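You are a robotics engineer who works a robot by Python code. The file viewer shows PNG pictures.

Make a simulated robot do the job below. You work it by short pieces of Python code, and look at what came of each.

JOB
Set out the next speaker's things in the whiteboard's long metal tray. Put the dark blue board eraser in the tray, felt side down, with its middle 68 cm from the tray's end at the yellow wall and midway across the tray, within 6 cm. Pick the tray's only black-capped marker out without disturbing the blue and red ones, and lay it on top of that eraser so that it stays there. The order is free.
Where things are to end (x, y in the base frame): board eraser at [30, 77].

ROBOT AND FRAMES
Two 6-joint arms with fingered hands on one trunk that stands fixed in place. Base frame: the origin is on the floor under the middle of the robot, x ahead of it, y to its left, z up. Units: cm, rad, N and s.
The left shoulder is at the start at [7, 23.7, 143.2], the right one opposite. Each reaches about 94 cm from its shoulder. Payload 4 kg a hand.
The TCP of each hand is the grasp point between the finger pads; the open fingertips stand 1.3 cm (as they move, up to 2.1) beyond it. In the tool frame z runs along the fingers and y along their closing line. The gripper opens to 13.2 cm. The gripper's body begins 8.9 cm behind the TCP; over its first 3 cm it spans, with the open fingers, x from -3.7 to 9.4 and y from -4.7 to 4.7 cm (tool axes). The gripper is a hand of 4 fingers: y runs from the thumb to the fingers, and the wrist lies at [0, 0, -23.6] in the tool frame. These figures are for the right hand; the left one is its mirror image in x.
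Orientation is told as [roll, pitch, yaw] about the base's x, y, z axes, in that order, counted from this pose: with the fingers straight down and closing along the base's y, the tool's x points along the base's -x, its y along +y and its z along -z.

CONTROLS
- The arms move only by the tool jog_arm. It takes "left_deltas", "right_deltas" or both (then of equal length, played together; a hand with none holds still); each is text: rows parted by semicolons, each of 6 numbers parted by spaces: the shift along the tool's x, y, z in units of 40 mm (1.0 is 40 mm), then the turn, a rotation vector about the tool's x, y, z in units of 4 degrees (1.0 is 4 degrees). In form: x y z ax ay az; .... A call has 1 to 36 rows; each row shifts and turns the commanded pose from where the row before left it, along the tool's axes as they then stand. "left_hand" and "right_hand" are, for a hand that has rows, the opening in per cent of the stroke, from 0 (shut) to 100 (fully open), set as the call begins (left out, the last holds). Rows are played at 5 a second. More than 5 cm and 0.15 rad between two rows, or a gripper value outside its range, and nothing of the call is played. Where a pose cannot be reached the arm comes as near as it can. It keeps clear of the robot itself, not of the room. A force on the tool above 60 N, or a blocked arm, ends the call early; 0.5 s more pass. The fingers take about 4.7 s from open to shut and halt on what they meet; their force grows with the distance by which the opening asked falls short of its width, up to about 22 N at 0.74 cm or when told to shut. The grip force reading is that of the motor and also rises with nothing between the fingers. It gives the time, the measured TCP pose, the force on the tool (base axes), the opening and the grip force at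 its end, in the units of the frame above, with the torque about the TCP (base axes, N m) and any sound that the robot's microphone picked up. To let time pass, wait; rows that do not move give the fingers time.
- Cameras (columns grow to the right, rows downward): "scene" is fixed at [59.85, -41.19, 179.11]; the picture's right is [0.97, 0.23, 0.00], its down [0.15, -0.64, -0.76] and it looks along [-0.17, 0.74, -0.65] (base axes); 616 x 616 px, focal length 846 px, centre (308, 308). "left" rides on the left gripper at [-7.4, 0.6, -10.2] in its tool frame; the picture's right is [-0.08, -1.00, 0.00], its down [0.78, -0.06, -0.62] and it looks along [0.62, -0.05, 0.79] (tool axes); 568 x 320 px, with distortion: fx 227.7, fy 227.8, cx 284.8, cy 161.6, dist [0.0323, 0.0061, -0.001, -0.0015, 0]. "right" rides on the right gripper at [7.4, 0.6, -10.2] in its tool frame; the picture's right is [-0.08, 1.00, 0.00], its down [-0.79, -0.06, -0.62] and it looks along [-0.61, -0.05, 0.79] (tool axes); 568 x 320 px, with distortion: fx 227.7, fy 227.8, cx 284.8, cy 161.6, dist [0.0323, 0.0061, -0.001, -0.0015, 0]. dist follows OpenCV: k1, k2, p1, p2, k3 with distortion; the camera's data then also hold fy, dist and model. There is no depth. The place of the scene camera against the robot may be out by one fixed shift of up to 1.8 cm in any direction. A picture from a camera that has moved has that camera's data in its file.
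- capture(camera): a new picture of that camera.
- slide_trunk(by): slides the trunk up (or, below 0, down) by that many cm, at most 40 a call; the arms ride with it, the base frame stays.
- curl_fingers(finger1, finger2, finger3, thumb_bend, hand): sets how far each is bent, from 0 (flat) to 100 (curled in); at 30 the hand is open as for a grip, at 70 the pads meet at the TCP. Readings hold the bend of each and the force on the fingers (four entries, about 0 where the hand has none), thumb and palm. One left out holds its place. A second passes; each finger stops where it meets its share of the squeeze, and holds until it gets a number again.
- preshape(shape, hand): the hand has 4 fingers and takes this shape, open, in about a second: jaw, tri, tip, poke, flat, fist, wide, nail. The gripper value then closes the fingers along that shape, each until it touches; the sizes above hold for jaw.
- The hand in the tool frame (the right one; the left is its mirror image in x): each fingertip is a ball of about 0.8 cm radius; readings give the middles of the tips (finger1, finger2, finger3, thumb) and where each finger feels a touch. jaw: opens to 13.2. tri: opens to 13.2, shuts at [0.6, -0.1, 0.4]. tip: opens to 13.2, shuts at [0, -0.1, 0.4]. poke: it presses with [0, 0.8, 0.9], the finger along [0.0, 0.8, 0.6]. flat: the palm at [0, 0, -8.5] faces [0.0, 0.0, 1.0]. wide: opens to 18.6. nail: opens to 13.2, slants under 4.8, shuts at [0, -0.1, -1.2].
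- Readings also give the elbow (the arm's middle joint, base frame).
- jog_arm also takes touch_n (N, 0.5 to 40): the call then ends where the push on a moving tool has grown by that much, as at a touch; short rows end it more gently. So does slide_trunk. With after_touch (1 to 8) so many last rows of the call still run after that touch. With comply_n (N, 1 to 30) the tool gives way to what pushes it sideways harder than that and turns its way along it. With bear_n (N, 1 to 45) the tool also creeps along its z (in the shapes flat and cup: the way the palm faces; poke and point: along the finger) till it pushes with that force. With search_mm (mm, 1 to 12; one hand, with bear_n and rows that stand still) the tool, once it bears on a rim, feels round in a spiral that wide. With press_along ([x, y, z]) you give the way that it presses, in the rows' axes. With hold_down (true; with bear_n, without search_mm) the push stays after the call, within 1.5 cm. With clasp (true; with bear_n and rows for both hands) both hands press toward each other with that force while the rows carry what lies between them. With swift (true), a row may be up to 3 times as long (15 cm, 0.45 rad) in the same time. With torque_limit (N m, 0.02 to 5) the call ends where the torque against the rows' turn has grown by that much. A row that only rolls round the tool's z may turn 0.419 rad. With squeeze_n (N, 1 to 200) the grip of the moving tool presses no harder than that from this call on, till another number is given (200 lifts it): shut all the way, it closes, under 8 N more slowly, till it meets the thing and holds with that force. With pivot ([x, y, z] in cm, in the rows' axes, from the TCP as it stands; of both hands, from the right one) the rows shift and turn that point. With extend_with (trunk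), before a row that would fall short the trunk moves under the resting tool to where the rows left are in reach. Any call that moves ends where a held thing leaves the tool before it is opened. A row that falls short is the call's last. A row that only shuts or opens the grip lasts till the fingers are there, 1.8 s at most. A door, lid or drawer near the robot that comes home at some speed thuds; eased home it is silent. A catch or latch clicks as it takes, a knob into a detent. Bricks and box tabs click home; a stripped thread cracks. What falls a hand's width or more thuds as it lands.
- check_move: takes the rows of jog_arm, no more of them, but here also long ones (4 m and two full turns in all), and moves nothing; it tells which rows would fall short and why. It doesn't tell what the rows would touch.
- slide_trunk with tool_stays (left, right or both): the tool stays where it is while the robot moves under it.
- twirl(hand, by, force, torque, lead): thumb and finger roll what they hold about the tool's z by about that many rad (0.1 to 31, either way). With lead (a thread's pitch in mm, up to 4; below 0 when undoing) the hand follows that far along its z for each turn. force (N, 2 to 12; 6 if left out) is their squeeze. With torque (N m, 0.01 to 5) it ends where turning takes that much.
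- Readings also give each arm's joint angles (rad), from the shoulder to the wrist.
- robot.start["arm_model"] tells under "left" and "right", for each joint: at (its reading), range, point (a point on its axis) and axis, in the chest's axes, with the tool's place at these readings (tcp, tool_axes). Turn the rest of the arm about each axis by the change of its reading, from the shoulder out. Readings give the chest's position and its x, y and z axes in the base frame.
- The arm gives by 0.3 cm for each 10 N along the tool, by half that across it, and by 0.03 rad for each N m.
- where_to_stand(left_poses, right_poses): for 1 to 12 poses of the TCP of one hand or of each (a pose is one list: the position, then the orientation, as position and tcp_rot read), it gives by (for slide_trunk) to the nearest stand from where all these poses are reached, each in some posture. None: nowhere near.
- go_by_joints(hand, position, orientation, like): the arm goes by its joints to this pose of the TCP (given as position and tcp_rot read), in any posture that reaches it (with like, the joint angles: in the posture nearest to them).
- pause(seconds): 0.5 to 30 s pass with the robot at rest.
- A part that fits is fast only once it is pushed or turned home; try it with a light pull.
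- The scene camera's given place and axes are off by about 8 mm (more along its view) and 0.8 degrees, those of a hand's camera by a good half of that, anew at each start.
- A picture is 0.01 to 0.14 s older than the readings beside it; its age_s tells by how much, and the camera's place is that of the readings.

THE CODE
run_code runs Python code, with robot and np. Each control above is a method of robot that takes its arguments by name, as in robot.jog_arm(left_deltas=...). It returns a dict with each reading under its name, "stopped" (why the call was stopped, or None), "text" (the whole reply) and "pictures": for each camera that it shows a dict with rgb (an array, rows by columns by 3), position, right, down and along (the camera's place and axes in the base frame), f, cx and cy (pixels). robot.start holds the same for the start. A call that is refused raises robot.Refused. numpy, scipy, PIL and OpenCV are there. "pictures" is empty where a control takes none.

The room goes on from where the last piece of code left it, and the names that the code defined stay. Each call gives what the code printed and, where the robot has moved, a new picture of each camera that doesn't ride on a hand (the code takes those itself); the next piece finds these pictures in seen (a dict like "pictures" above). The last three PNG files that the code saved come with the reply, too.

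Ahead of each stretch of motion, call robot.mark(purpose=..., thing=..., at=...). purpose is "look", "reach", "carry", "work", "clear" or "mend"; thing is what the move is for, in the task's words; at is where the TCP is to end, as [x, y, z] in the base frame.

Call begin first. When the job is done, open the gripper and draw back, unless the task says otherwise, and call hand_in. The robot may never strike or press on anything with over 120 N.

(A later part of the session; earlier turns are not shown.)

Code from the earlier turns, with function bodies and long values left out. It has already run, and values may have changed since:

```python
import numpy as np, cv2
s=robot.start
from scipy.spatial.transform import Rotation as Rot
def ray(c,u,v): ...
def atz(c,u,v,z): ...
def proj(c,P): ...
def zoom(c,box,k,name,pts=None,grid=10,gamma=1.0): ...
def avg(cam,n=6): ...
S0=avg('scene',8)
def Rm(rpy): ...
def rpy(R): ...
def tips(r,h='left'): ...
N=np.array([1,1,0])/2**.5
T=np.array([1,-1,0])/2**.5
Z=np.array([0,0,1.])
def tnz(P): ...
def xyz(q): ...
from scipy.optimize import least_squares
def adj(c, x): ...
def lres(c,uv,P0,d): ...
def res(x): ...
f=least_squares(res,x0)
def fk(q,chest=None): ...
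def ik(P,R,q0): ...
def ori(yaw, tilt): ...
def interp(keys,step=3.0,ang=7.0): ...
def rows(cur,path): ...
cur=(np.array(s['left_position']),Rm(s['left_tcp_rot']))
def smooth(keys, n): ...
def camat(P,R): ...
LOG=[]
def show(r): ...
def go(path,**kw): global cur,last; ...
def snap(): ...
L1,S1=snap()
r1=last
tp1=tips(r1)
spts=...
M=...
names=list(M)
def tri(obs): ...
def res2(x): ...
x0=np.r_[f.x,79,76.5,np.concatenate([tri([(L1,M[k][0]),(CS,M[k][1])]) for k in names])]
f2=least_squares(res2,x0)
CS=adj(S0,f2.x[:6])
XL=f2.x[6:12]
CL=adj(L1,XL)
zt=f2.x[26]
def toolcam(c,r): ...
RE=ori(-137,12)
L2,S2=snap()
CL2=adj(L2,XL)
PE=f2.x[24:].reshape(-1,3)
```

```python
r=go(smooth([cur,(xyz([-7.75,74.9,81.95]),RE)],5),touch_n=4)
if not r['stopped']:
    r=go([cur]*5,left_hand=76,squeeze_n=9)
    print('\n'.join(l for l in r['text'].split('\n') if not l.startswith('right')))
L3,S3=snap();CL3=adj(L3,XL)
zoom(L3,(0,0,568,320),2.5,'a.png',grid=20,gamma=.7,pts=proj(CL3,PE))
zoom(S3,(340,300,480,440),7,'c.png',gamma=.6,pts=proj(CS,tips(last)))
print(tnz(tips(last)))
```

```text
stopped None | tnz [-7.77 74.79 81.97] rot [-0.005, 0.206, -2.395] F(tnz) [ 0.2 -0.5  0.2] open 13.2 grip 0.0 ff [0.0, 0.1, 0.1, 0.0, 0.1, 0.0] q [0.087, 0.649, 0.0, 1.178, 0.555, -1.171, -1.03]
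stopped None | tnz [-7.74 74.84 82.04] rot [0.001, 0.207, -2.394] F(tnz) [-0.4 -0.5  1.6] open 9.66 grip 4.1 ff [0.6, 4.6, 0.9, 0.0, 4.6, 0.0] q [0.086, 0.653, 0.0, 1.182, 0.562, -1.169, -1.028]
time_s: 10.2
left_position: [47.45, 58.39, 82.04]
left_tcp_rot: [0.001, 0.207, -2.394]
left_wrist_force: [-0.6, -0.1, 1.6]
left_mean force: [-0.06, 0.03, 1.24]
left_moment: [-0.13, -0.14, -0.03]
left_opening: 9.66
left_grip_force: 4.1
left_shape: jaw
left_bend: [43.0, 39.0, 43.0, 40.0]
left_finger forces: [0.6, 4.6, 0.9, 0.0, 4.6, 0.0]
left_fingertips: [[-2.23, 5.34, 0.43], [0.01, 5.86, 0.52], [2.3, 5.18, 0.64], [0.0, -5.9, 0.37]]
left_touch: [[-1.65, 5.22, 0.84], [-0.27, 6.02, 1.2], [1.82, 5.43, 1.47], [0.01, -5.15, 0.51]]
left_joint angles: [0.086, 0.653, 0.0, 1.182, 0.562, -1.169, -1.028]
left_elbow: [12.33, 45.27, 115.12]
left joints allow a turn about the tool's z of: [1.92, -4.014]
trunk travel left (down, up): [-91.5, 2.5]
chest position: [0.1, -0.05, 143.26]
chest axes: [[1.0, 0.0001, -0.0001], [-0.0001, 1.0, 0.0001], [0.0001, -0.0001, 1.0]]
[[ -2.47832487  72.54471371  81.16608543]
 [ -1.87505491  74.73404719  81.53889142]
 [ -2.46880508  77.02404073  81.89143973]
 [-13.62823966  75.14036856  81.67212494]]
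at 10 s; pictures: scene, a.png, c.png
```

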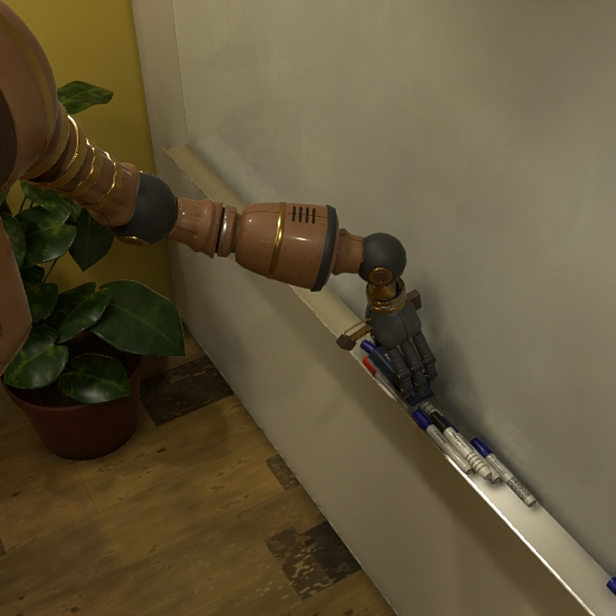

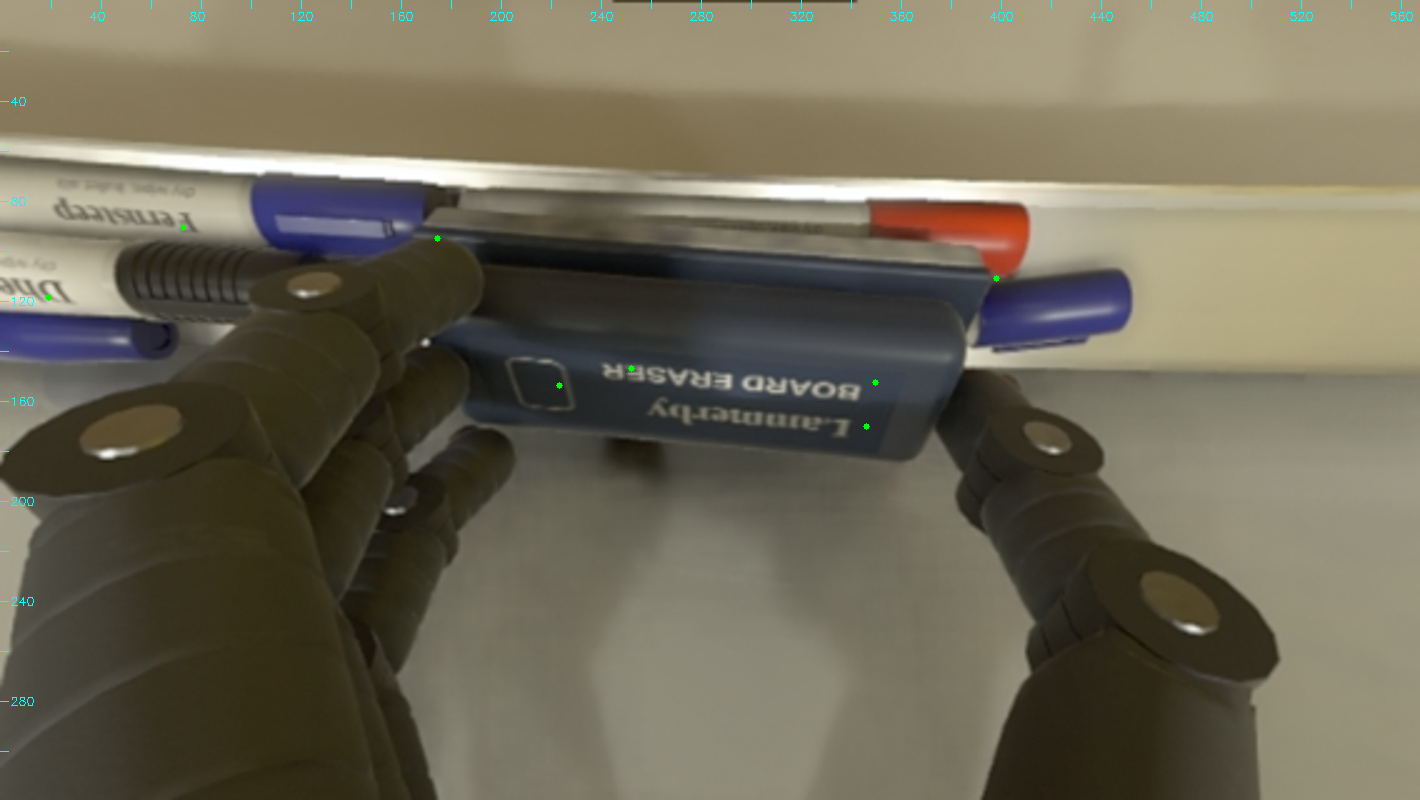

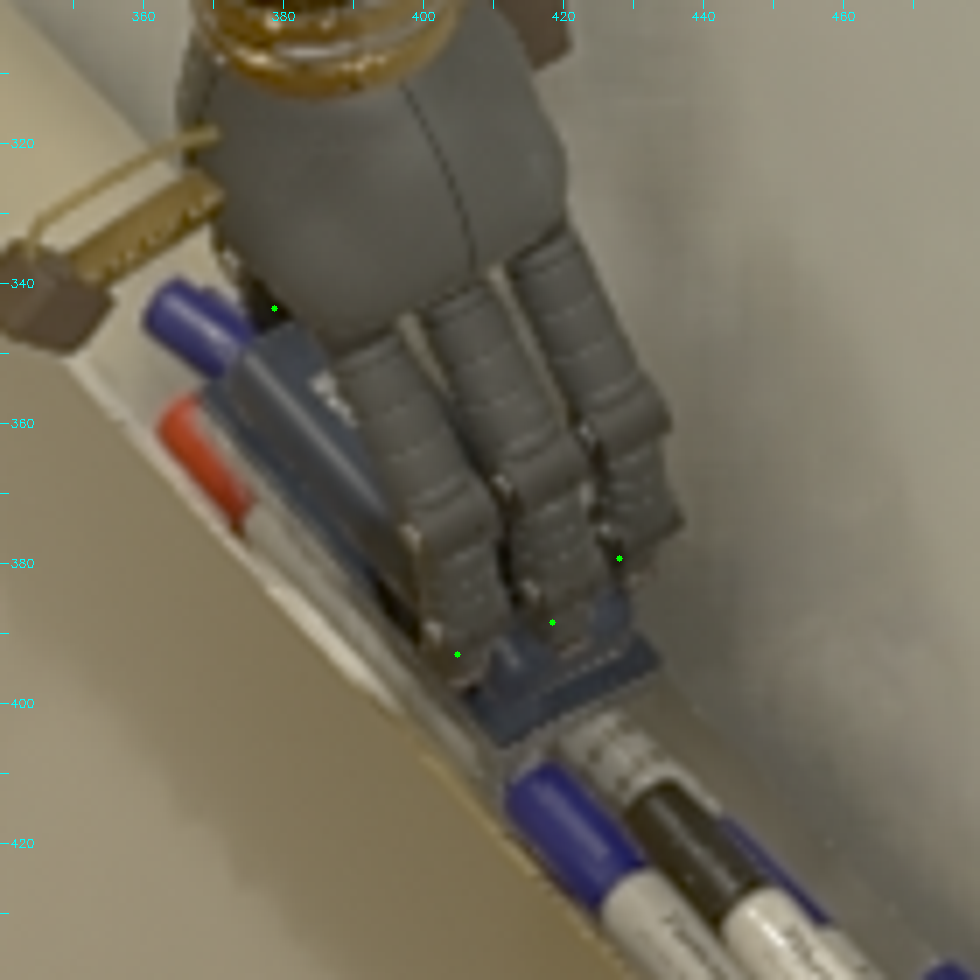

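```python
robot.mark(purpose='mend',thing='dark blue board eraser',at=xyz([-7.3,75,80.9]).round(1).tolist())
r=go([cur]*3,left_hand=100)
L4,S4=snap();CL4=adj(L4,XL)
zoom(L4,(0,0,568,320),2.5,'a.png',grid=20,gamma=.7,pts=proj(CL4,PE))
zoom(L4,(150,60,430,200),5,'b.png',gamma=.6)
zoom(S4,(340,300,480,440),7,'c.png',gamma=.6,pts=proj(CS,tips(last)))
print(tnz(tips(last)))
```

```text
stopped None | tnz [-7.71 74.84 82.01] rot [-0.001, 0.207, -2.394] F(tnz) [0.2 0.1 2.1] open 13.19 grip 0.1 ff [0.0, 1.4, 0.0, 0.0, 0.1, 0.0] q [0.087, 0.651, 0.0, 1.18, 0.559, -1.171, -1.028]
[[ -0.37450275  72.41310967  80.99950419]
 [ -0.24912125  74.66813112  81.53500183]
 [ -0.21269222  76.95783939  81.87280203]
 [-15.33797236  75.24709928  81.59303603]]
at 12 s; pictures: scene, a.png, b.png, c.png
```

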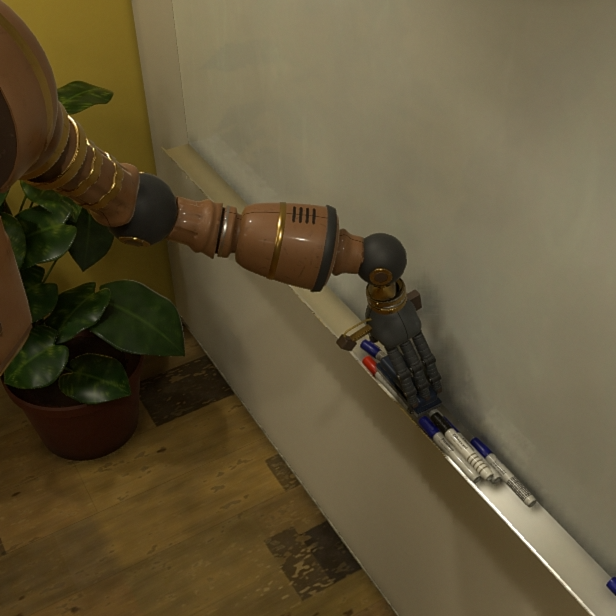

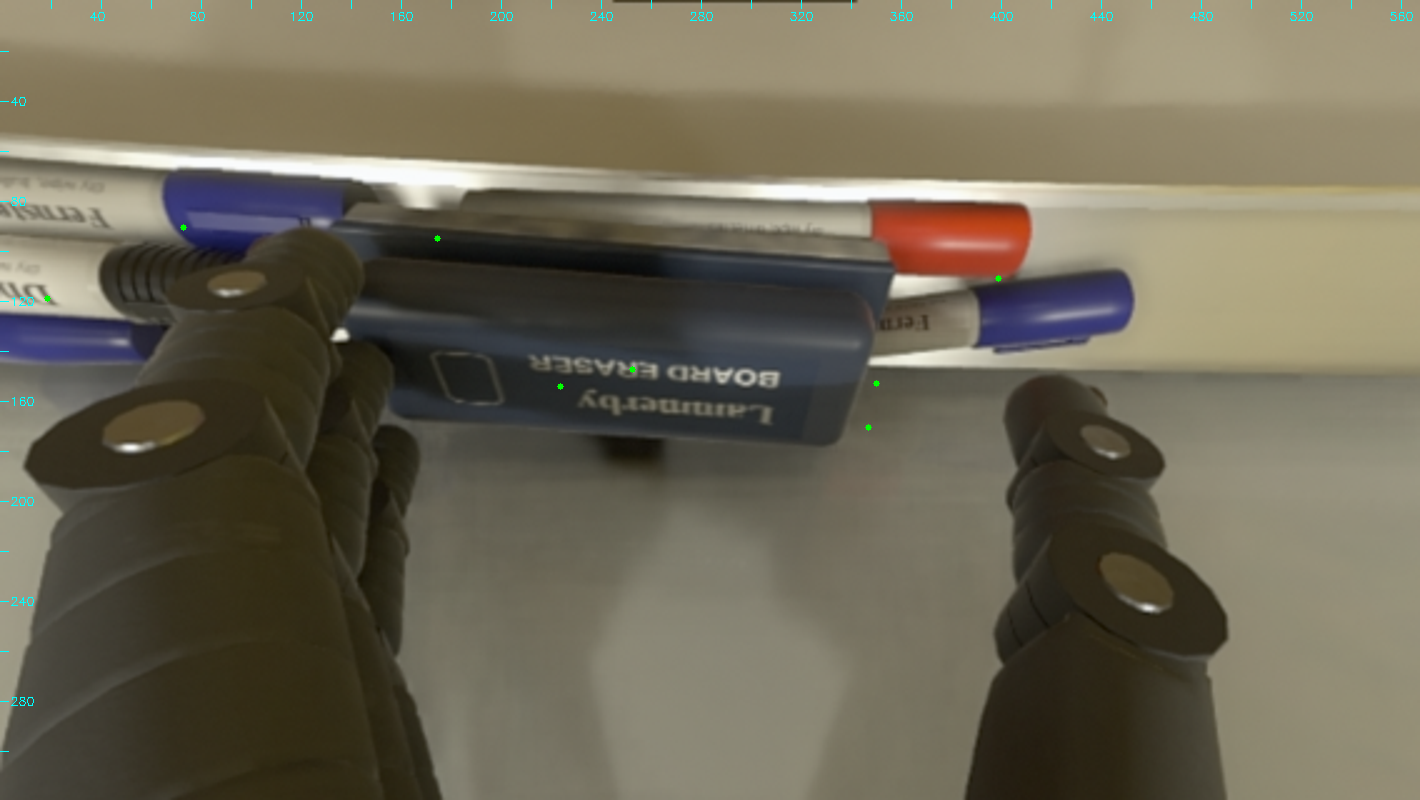

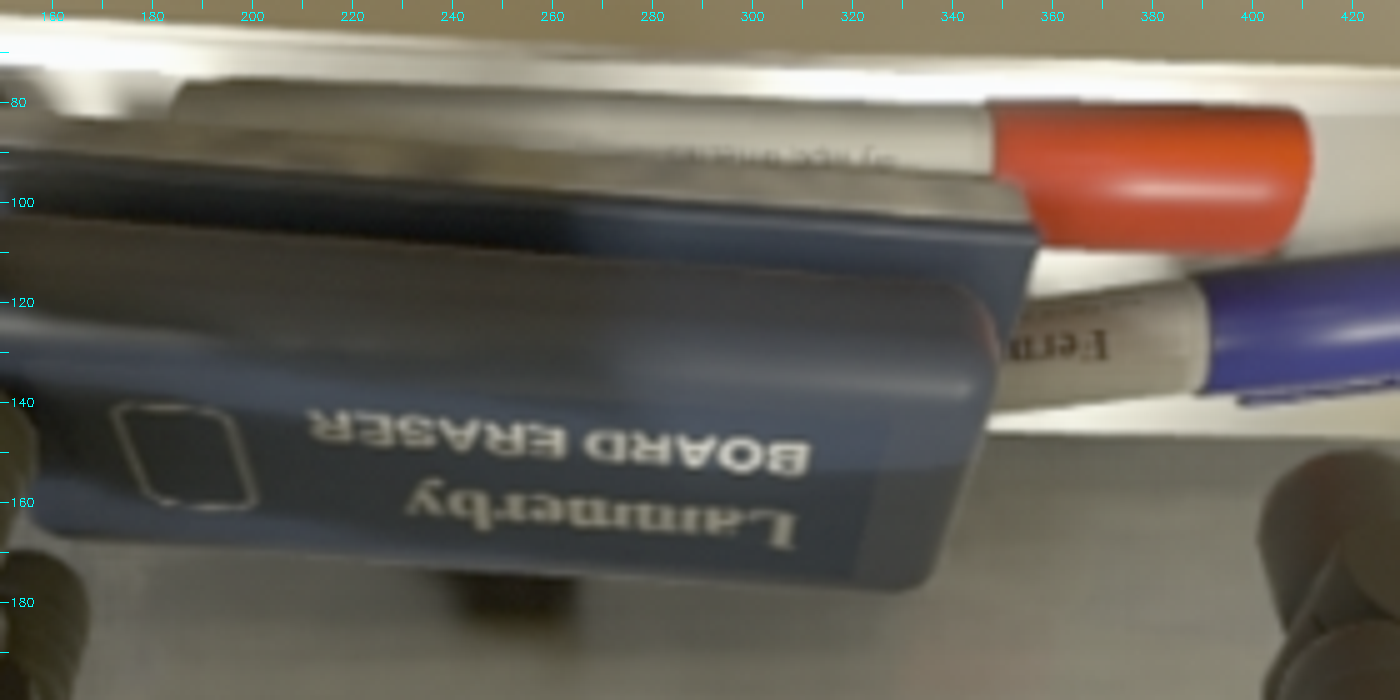

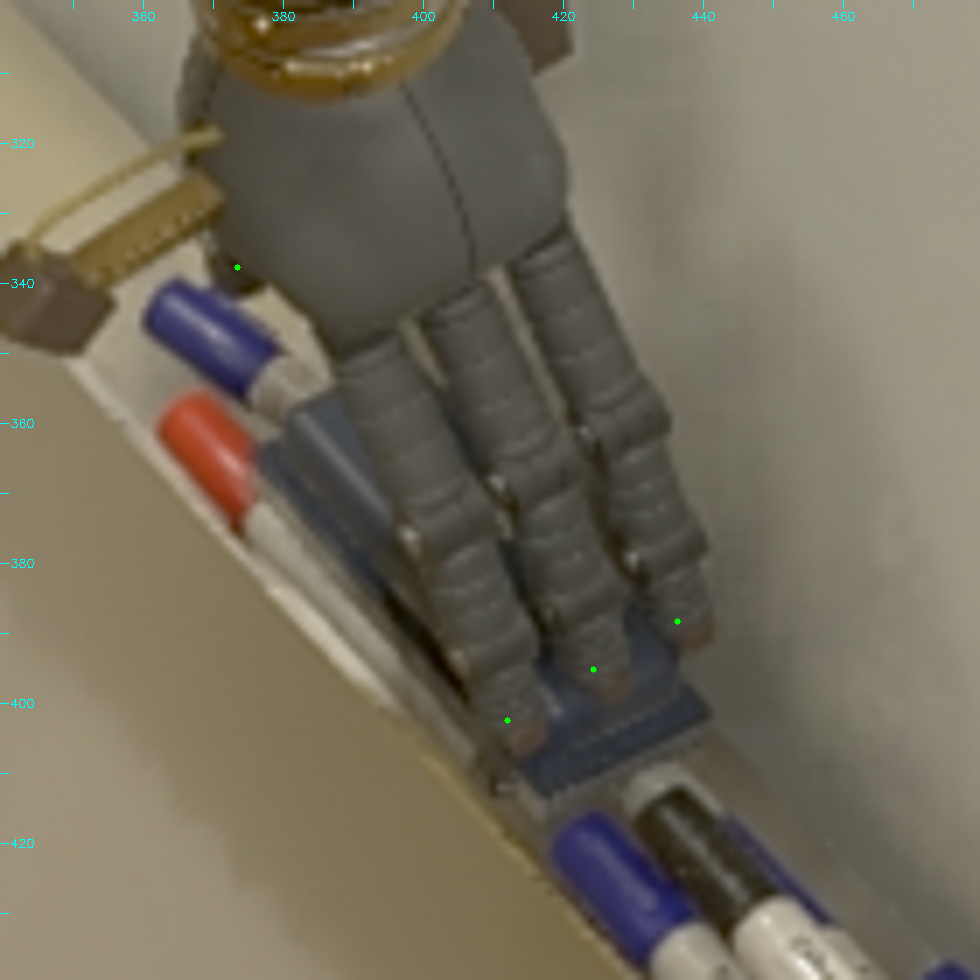

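```python
print(last.get('left_touch'),last['left_fingertips'])
r=go([(cur[0]+Z*h,RE) for h in (.4,.9,1.4)]+[(cur[0]+Z*1.7+T*.8,RE),(cur[0]+Z*1.7+T*1.7,RE),(cur[0]+Z*1.6+T*2.3,RE)])
L5,S5=snap();CL5=adj(L5,XL)
zoom(L5,(0,0,568,320),2.5,'a.png',grid=20,gamma=.7,pts=proj(CL5,PE))
zoom(L5,(150,60,430,200),5,'b.png',gamma=.6)
zoom(S5,(350,330,510,490),7,'c.png',gamma=.6,pts=proj(CS,tips(last)))
print(tnz(tips(last)))
```

```text
[None, [0.03, 7.46, 1.22], None, None] [[-2.31, 7.42, 0.54], [0.01, 7.46, 0.48], [2.32, 7.41, 0.62], [0.03, -7.64, 0.44]]
stopped None | tnz [-5.41 74.79 83.52] rot [-0.005, 0.205, -2.394] F(tnz) [ 0.4 -0.3  0.5] open 13.17 grip 0.0 ff [0.0, 0.0, 0.1, 0.1, 0.0, 0.0] q [0.115, 0.63, 0.0, 1.222, 0.518, -1.232, -1.0]
[[  1.92149896  72.36771815  82.48475053]
 [  1.98519055  74.56490114  83.06443173]
 [  2.08305519  76.91418789  83.34899153]
 [-12.92382295  75.1311739   83.15133121]]
at 14 s; pictures: scene, a.png, b.png, c.png
```

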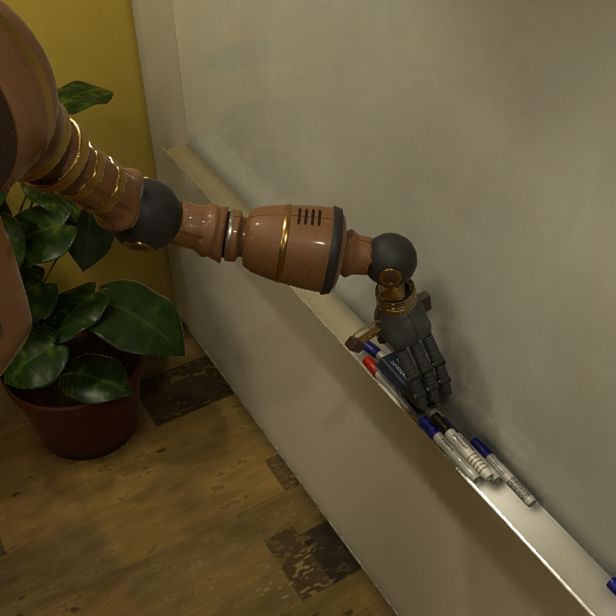

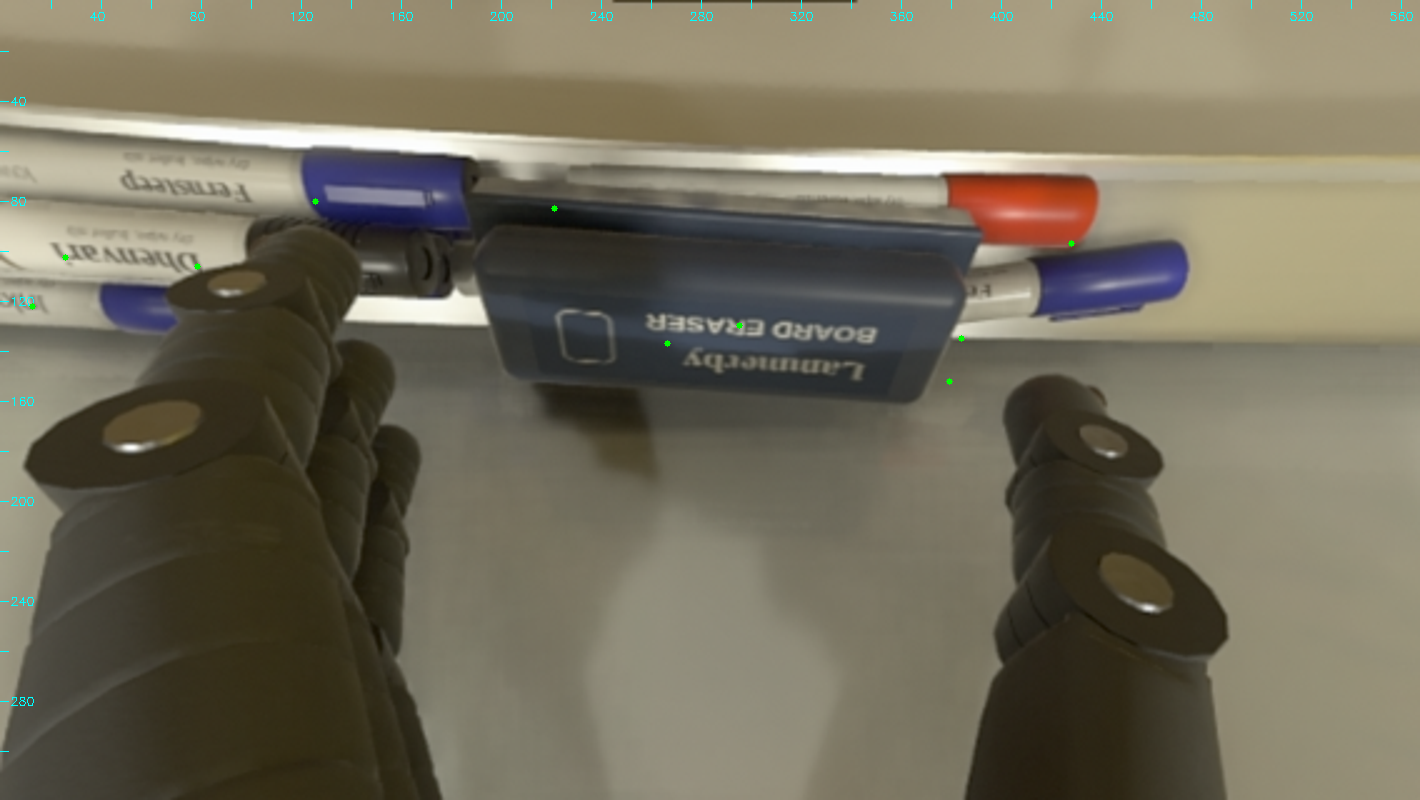

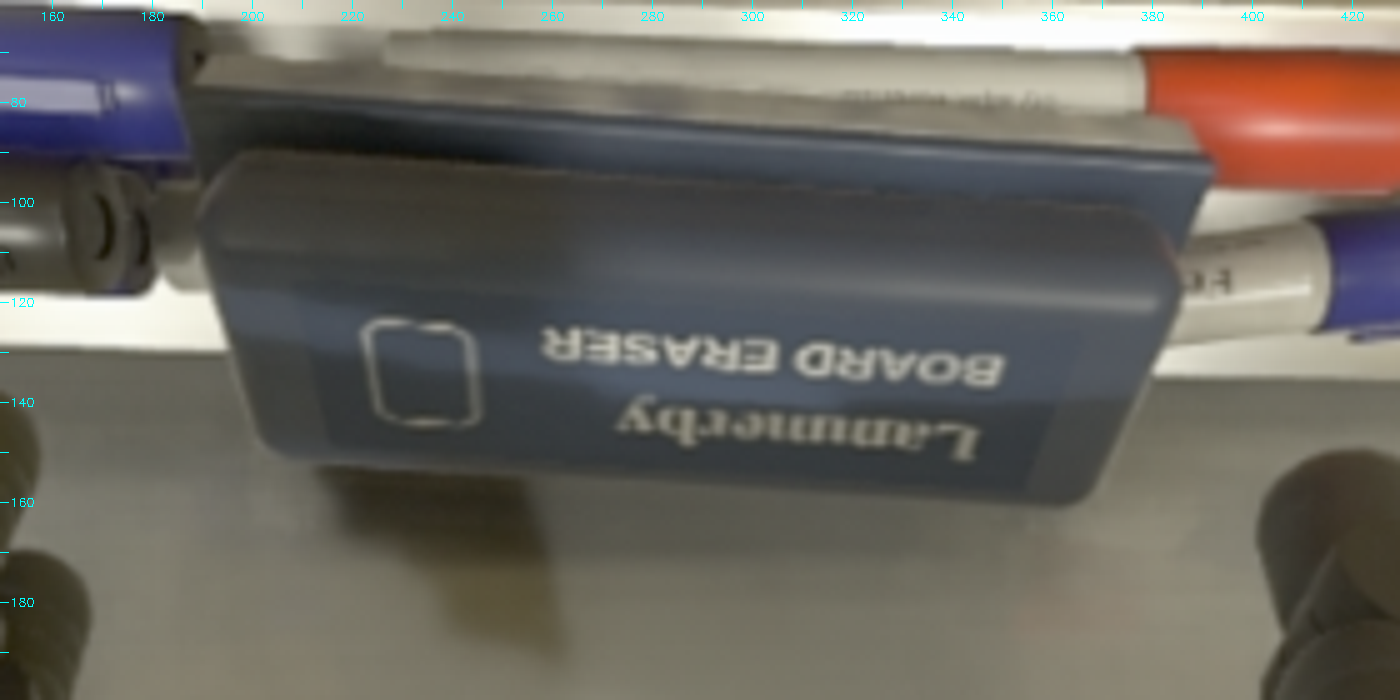

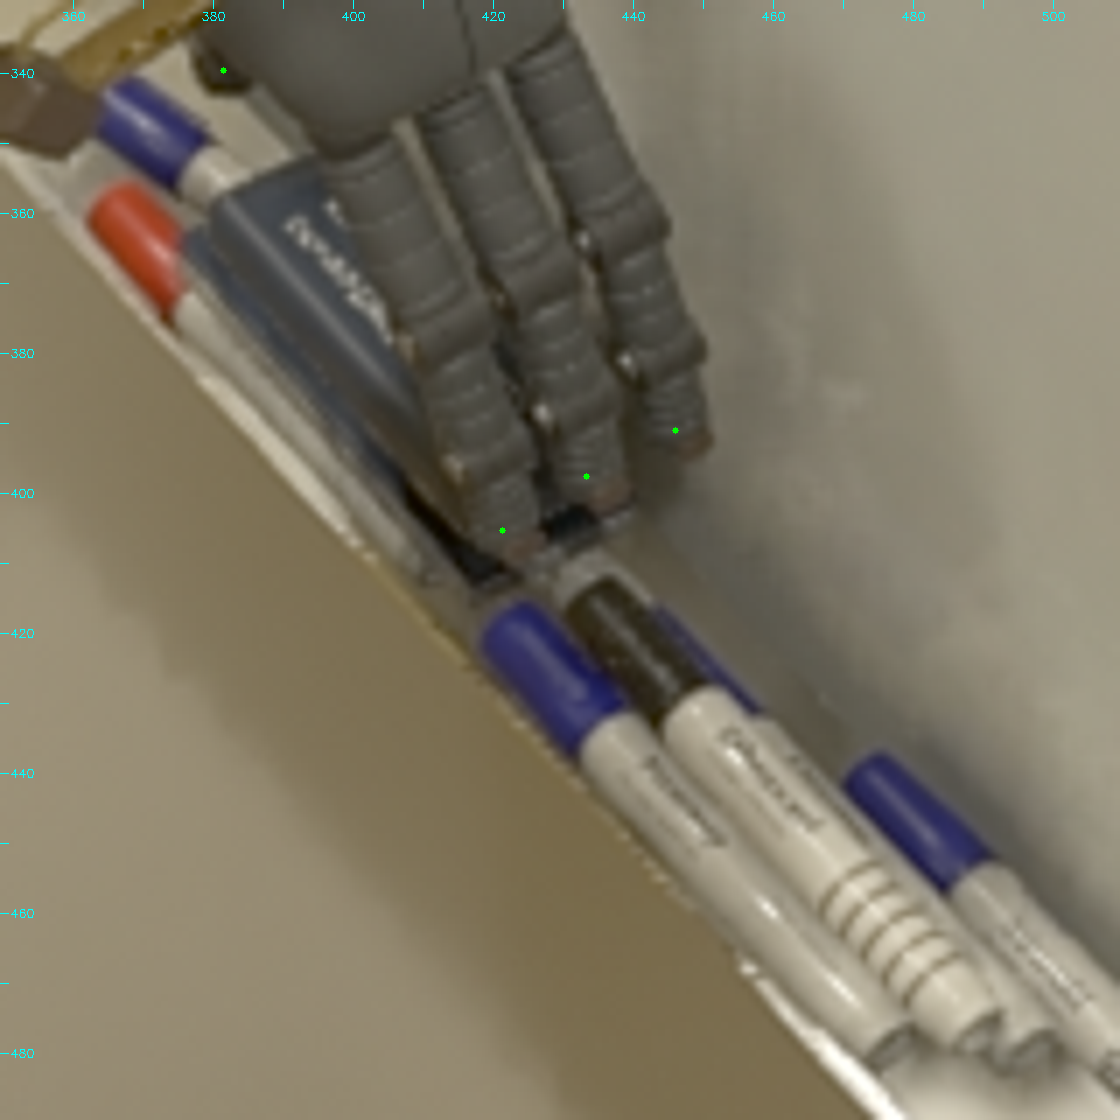

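```python
ek=['logo','R','B','L','bFR','bFL']
o1=dict(logo=(255,98),R=(274,93.5),B=(331,99.5),L=(329,112),bFR=(225.5,59.5),bFL=(361.5,75))
o2=dict(logo=(233.7,127),R=(260,120),B=(343,126),L=(339,142.5),bFR=(191.5,75),bFL=(385,90))
EM=np.array([tri([(CL,o1[k]),(CL2,o2[k]),(CS,M[k][1])]) for k in ek]);print(tnz(EM).round(2))
print(tnz([tri([(CL,o1[k]),(CL2,o2[k])]) for k in ek]).round(2))
EC=xyz([-7.85,75.05,81.8])
def epose(obs):
    def g(x):
        P=(EM-EC)@Rot.from_rotvec(xyz(x[3:])).as_matrix().T+EC+xyz(x[:3]);o=[]
        for c,d in obs:
            for k,uv in d.items():o+=list(proj(c,P[ek.index(k)])[0]-uv)
        return o
    f=least_squares(g,np.zeros(6));print('top centre',(tnz(EC)+f.x[:3]).round(2),'rot deg tnz',np.degrees(f.x[3:]).round(1),'rms',np.sqrt(np.mean(f.fun**2)).round(2));return f.x
e4=epose([(CL4,dict(logo=(186.5,151),R=(215.5,144.5),B=(308,151),L=(306,165.5),bFL=(357.5,106))),(CS,dict(bFL=(376,364),bFR=(417.5,413)))])
e5=epose([(CL5,dict(logo=(234,134),R=(261,128.3),B=(346.5,133.5),L=(342.5,147.5),bFR=(186.5,77.5),bFL=(392,92))),(CS,dict(B=(392,362.5),bFL=(375.5,363.5),bFR=(418,412.5)))])
for e in(e4,e5):
    P=(xyz([[-2.2,74.8,81.6],[-13.5,75.3,82]])-EC)@Rot.from_rotvec(xyz(e[3:])).as_matrix().T+EC+xyz(e[:3]);print(tnz(P).round(2))
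print('black cap end',tnz(tri([(CL5,(170,105)),(CS,(434,415))])))
zoom(L3,(60,70,260,230),6,'a.png',gamma=.45)
zoom(L3,(320,90,480,230),7,'b.png',gamma=.45)
```

```text
[[ -4.59  74.82  81.6 ]
 [ -6.28  74.16  81.63]
 [-11.37  74.31  81.71]
 [-11.37  75.39  82.06]
 [ -1.83  72.91  79.05]
 [-14.04  73.02  79.67]]
[[ -4.49  75.21  81.07]
 [ -6.21  74.8   80.76]
 [-11.38  74.32  81.67]
 [-11.6   76.06  81.31]
 [ -1.71  73.07  78.69]
 [-13.72  72.56  80.37]]
top centre [-5.65 75.44 81.32] rot deg tnz [-7.1 -0.5  0.3] rms 0.78
top centre [-5.79 75.47 81.2 ] rot deg tnz [-9.9 -0.4  0.3] rms 0.86
[[  0.    75.2   81.2 ]
 [-11.3   75.68  81.44]]
[[ -0.14  75.22  81.08]
 [-11.45  75.71  81.32]]
black cap end [ 2.01441894 75.10268511 78.72216225]
at 14 s; pictures: a.png, b.png
```

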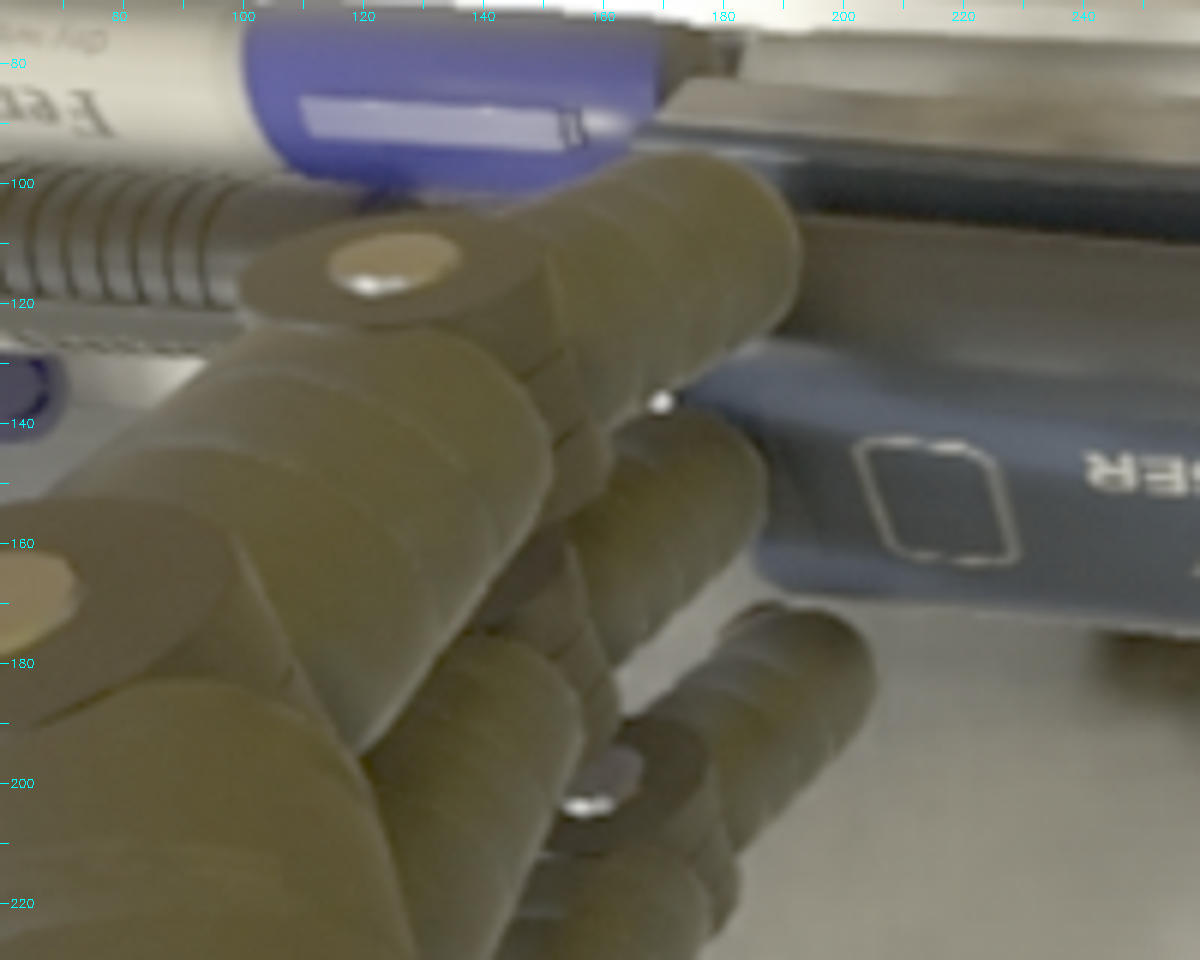

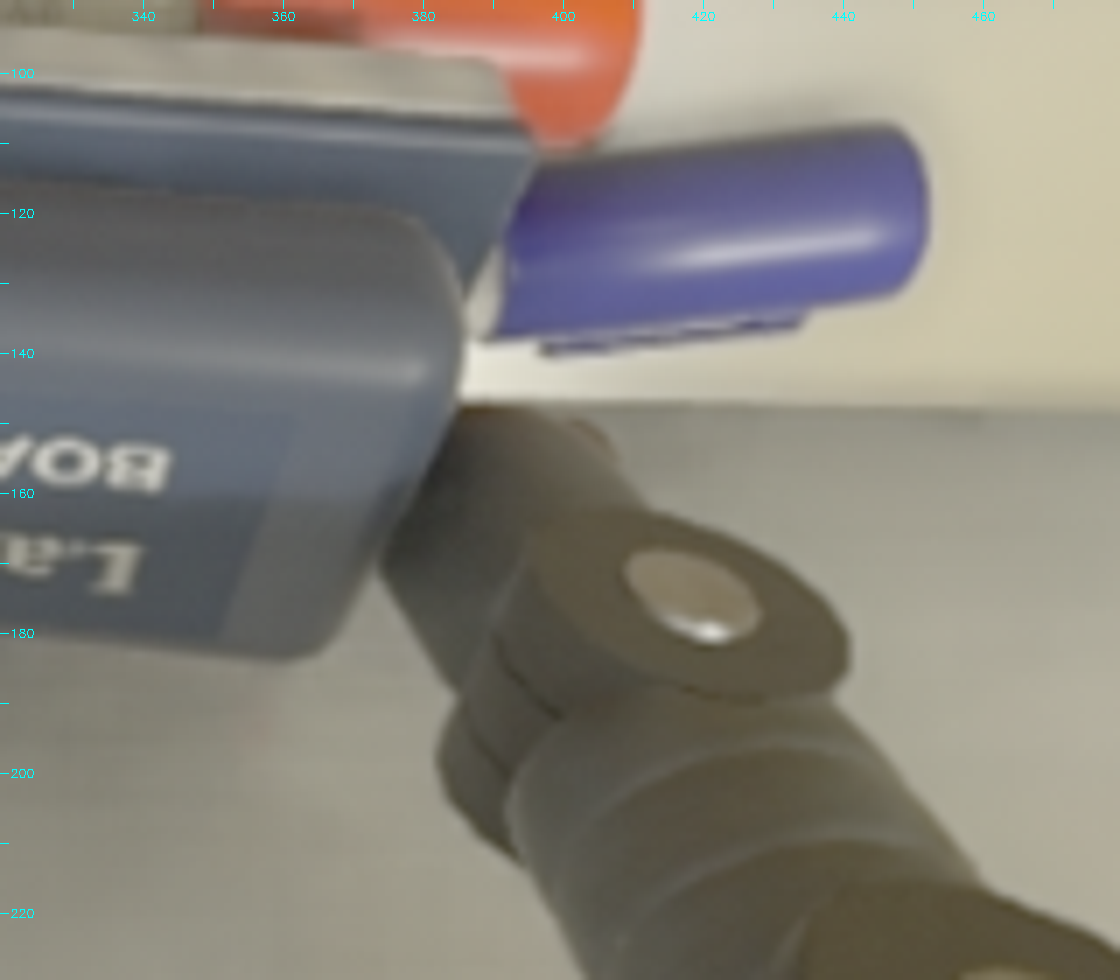

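```python
robot.mark(purpose='mend',thing='dark blue board eraser',at=xyz([-5.85,75.3,80.3]).round(1).tolist())
r=robot.preshape(shape='tip',hand='left');last=r;show(r);print(r['left_fingertips'])
r=go(smooth([cur,(xyz([-5.85,75.33,82.3]),RE)],3),left_hand=93);print(r['left_fingertips'],tnz(tips(r)).round(2))
L6,S6=snap();CL6=adj(L6,XL)
zoom(L6,(0,0,568,320),2.5,'a.png',grid=20,gamma=.6,pts=np.r_[proj(CL6,tips(r)),proj(CL6,tips(r)[[1,3]]-2*Z)])
zoom(S6,(350,330,510,490),7,'c.png',gamma=.6,pts=proj(CS,tips(last)))
```

```text
stopped None | tnz [-5.4  74.8  83.51] rot [-0.004, 0.207, -2.394] F(tnz) [ 0.4 -0.1  0.3] open 13.15 grip 0.1 ff [0.2, 0.1, 0.0, 0.0, 0.1, 0.1] q [0.115, 0.63, 0.0, 1.222, 0.52, -1.23, -1.0]
[[-2.27, 9.76, -0.82], [-0.04, 7.4, 0.42], [2.37, 9.81, -0.82], [-0.02, -7.57, 0.33]]
stopped None | tnz [-5.95 75.3  82.32] rot [-0.006, 0.205, -2.394] F(tnz) [ 0.8 -0.3  1.3] open 12.41 grip 2.8 ff [0.0, 1.1, 0.1, 0.0, 0.9, 0.1] q [0.134, 0.618, 0.0, 1.161, 0.515, -1.196, -1.03]
[[-2.27, 9.76, -0.82], [0.0, 5.91, 0.86], [2.37, 9.81, -0.82], [0.05, -6.78, 0.55]] [[ 3.720e+00  7.255e+01  8.260e+01]
 [-4.000e-02  7.526e+01  8.144e+01]
 [ 3.940e+00  7.709e+01  8.355e+01]
 [-1.272e+01  7.571e+01  8.183e+01]]
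at 16 s; pictures: scene, a.png, c.png
```

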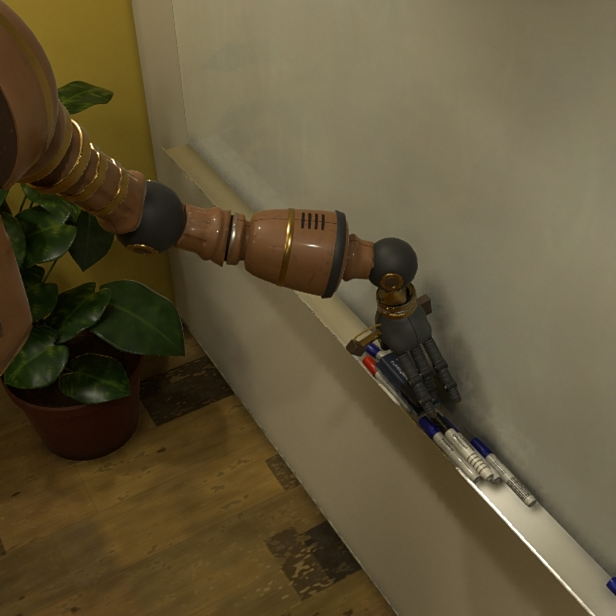

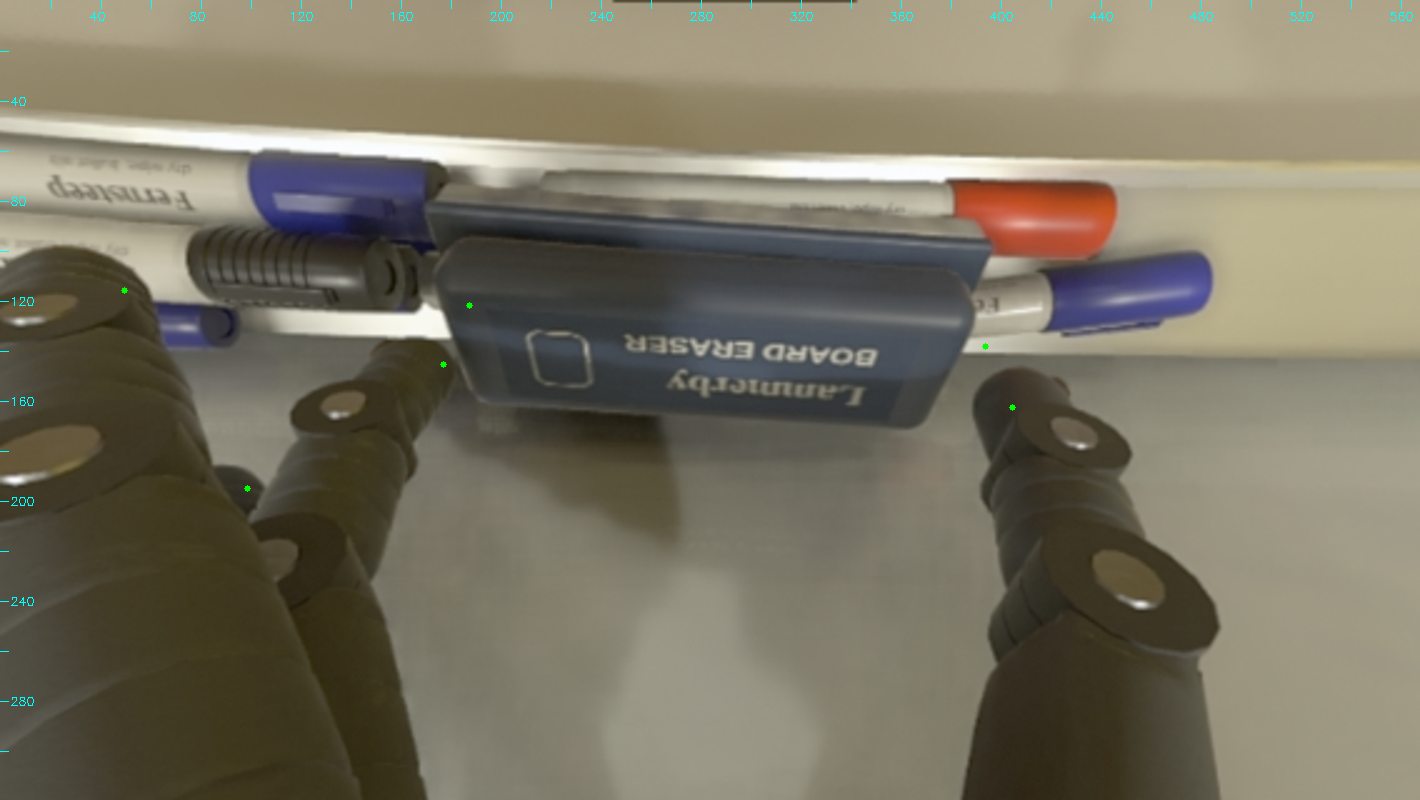

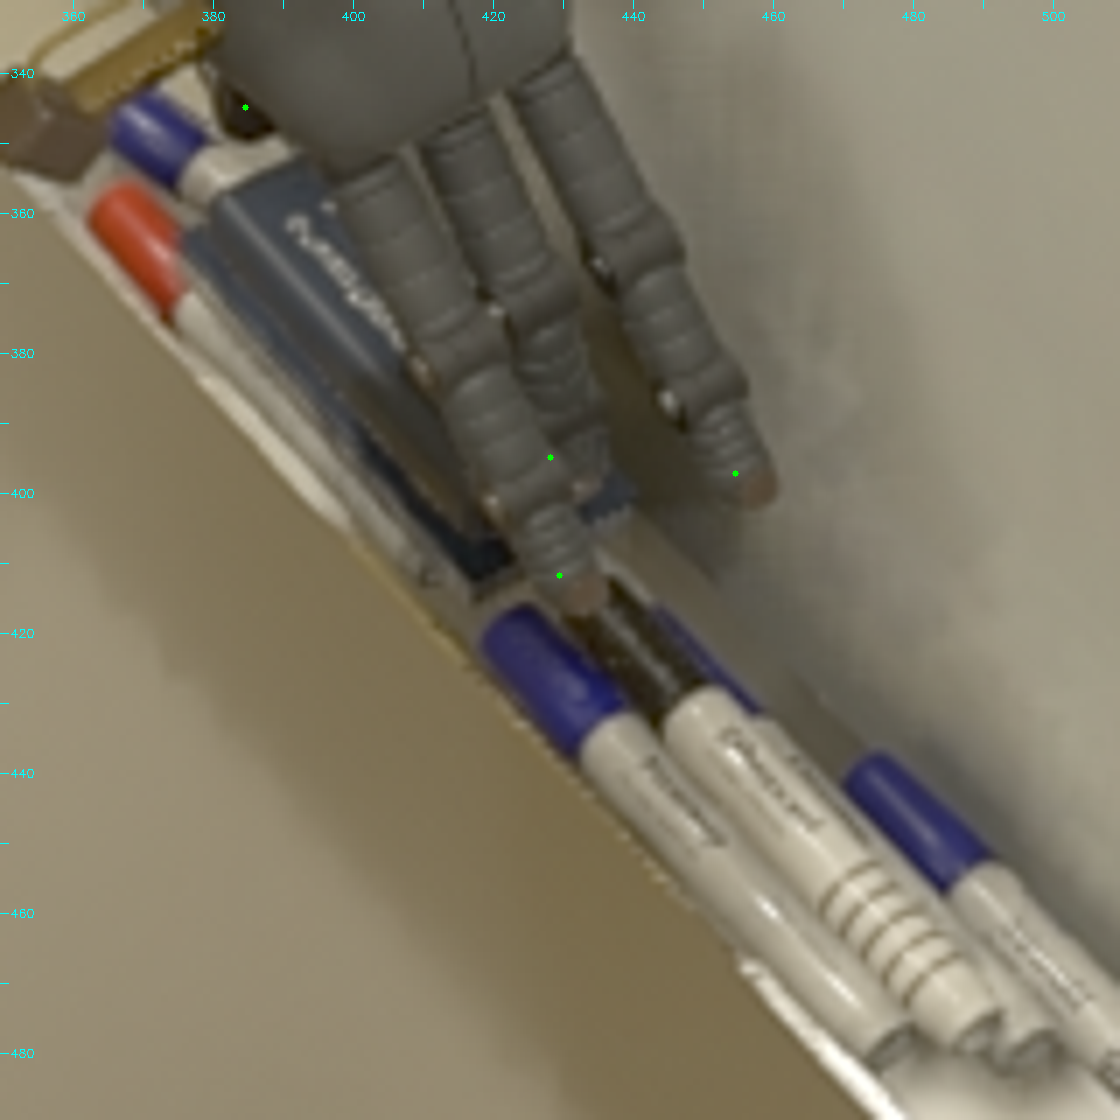

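```python
def txt(r): print('\n'.join(l for l in r['text'].split('\n') if not l.startswith(('right','chest','trunk'))))
txt(last)
e6=epose([(CL6,dict(logo=(223.5,142.5),R=(252.5,136.3),B=(346.5,142.3),L=(341,157),bFR=(170,81),bFL=(396,97))),(CS,dict(B=(392,362.5),bFL=(375.5,363.5),bFR=(418,412.5)))])
zoom(L6,(60,70,260,230),6,'a.png',gamma=.45)
print(robot.check_move(left_deltas='0 0 0 0 0 0')['text'])
```

```text
time_s: 16.1
left_position: [49.04, 57.45, 82.32]
left_tcp_rot: [-0.006, 0.205, -2.394]
left_wrist_force: [0.4, -0.8, 1.3]
left_moment: [-0.03, -0.06, 0.01]
left_opening: 12.41
left_grip_force: 2.8
left_shape: tip
left_bend: [6.0, 39.0, 5.0, 32.0]
left_finger forces: [0.0, 1.1, 0.1, 0.0, 0.9, 0.1]
left_fingertips: [[-2.27, 9.76, -0.82], [0.0, 5.91, 0.86], [2.37, 9.81, -0.82], [0.05, -6.78, 0.55]]
left_touch: [-, [-0.1, 5.45, 1.39], -, [0.04, -5.9, 0.94]]
left_joint angles: [0.134, 0.618, 0.0, 1.161, 0.515, -1.196, -1.03]
left_elbow: [13.8, 44.47, 115.11]
left joints allow a turn about the tool's z of: [1.92, -4.014]
top centre [-5.74 75.53 81.21] rot deg tnz [-10.3  -0.6   0.1] rms 0.71
every row is in reach
left fingertips at the last pose, as now bent (base frame): [[54.0, 48.5, 82.6], [53.2, 53.1, 81.5], [57.3, 51.6, 83.5], [44.6, 62.3, 81.7]]
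at 16 s; pictures: scene, a.png
```

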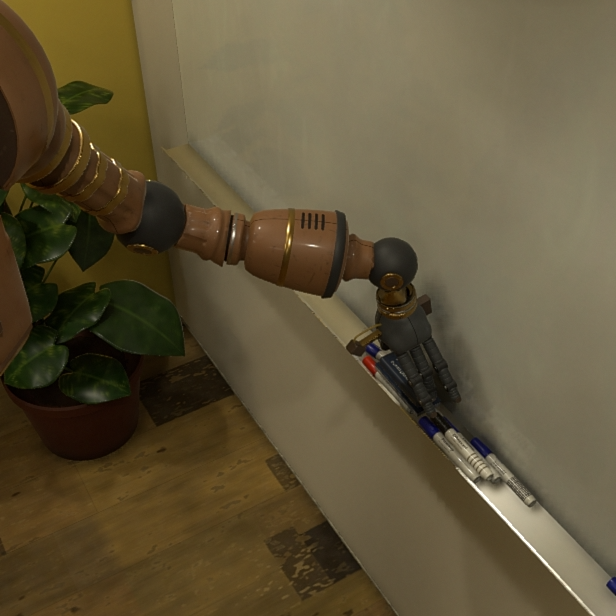

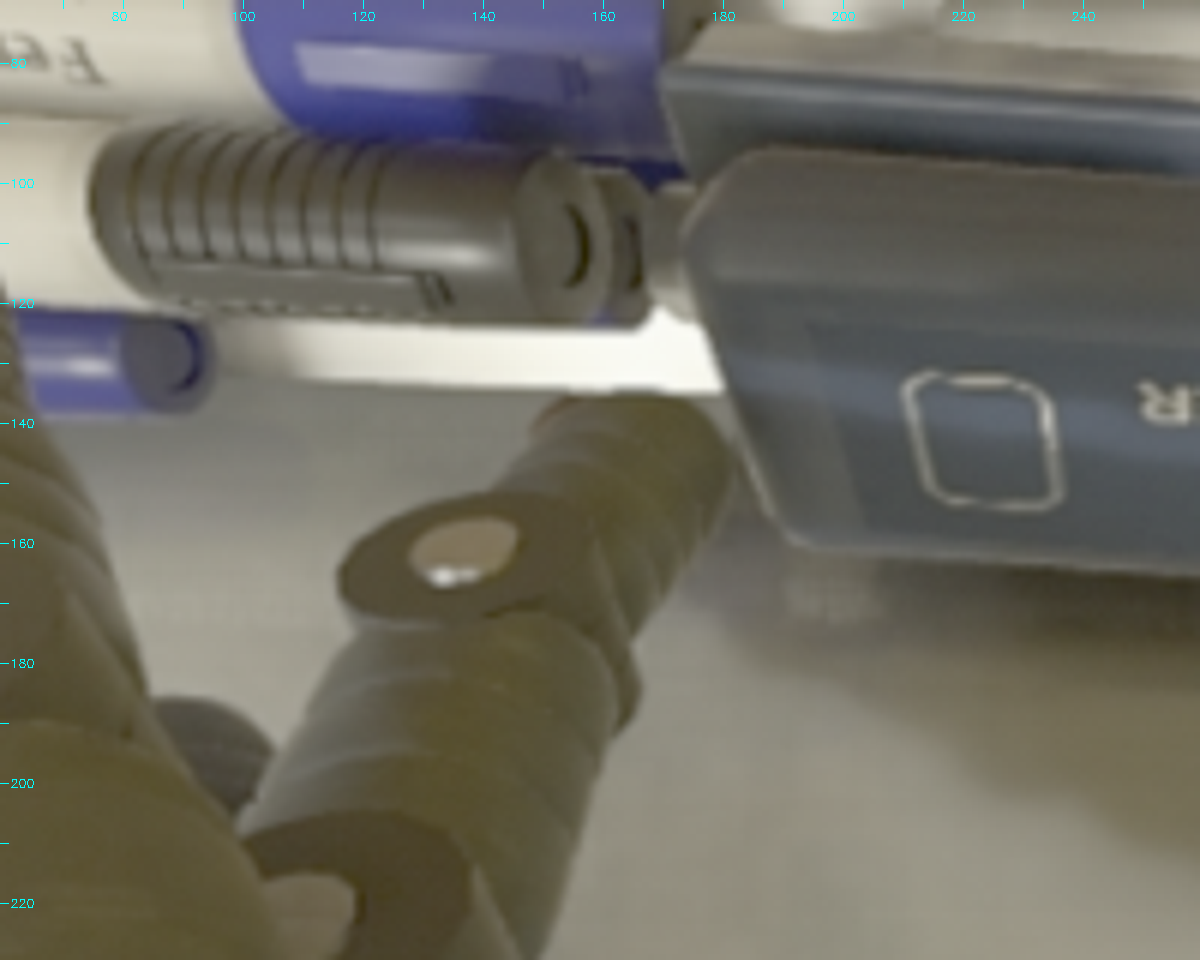

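```python
r=robot.pause(seconds=0.5);last=r;txt(r)
L7,S7=snap()
def balls(c,r,rad=.8,which=(1,3)):
    o=[]
    for P in tips(r)[list(which)]:
        d=P-c['position'];d/=np.linalg.norm(d);a=np.cross(d,Z);a/=np.linalg.norm(a);b=np.cross(d,a)
        o+=[P+rad*(a*np.cos(u)+b*np.sin(u)) for u in np.linspace(0,6.28,20)]
    return proj(c,o)
zoom(L7,(100,90,470,230),4,'a.png',gamma=.5,pts=balls(L7,r))
zoom(L3,(100,90,470,230),4,'b.png',gamma=.5,pts=balls(L3,LOG[2][0],which=(0,1,2,3)))
zoom(L5,(100,70,470,210),4,'c.png',gamma=.5,pts=balls(L5,LOG[4][0],which=(0,1,2,3)))
```

```text
time_s: 16.6
left_position: [49.0, 57.48, 82.3]
left_tcp_rot: [-0.006, 0.205, -2.394]
left_wrist_force: [0.0, 0.3, -0.4]
left_mean force: [0.08, 0.06, 0.14]
left_moment: [0.01, 0.01, -0.02]
left_opening: 12.09
left_grip_force: 0.1
left_shape: tip
left_bend: [2.0, 33.0, 2.0, 34.0]
left_finger forces: [0.0, 0.0, 0.1, 0.1, 0.0, 0.0]
left_fingertips: [[-2.31, 10.22, -1.23], [-0.01, 6.93, 0.52], [2.4, 10.15, -1.2], [-0.06, -7.09, 0.37]]
left_joint angles: [0.134, 0.618, 0.0, 1.162, 0.515, -1.196, -1.03]
left_elbow: [13.8, 44.47, 115.11]
at 17 s; pictures: scene, a.png, b.png, c.png
```

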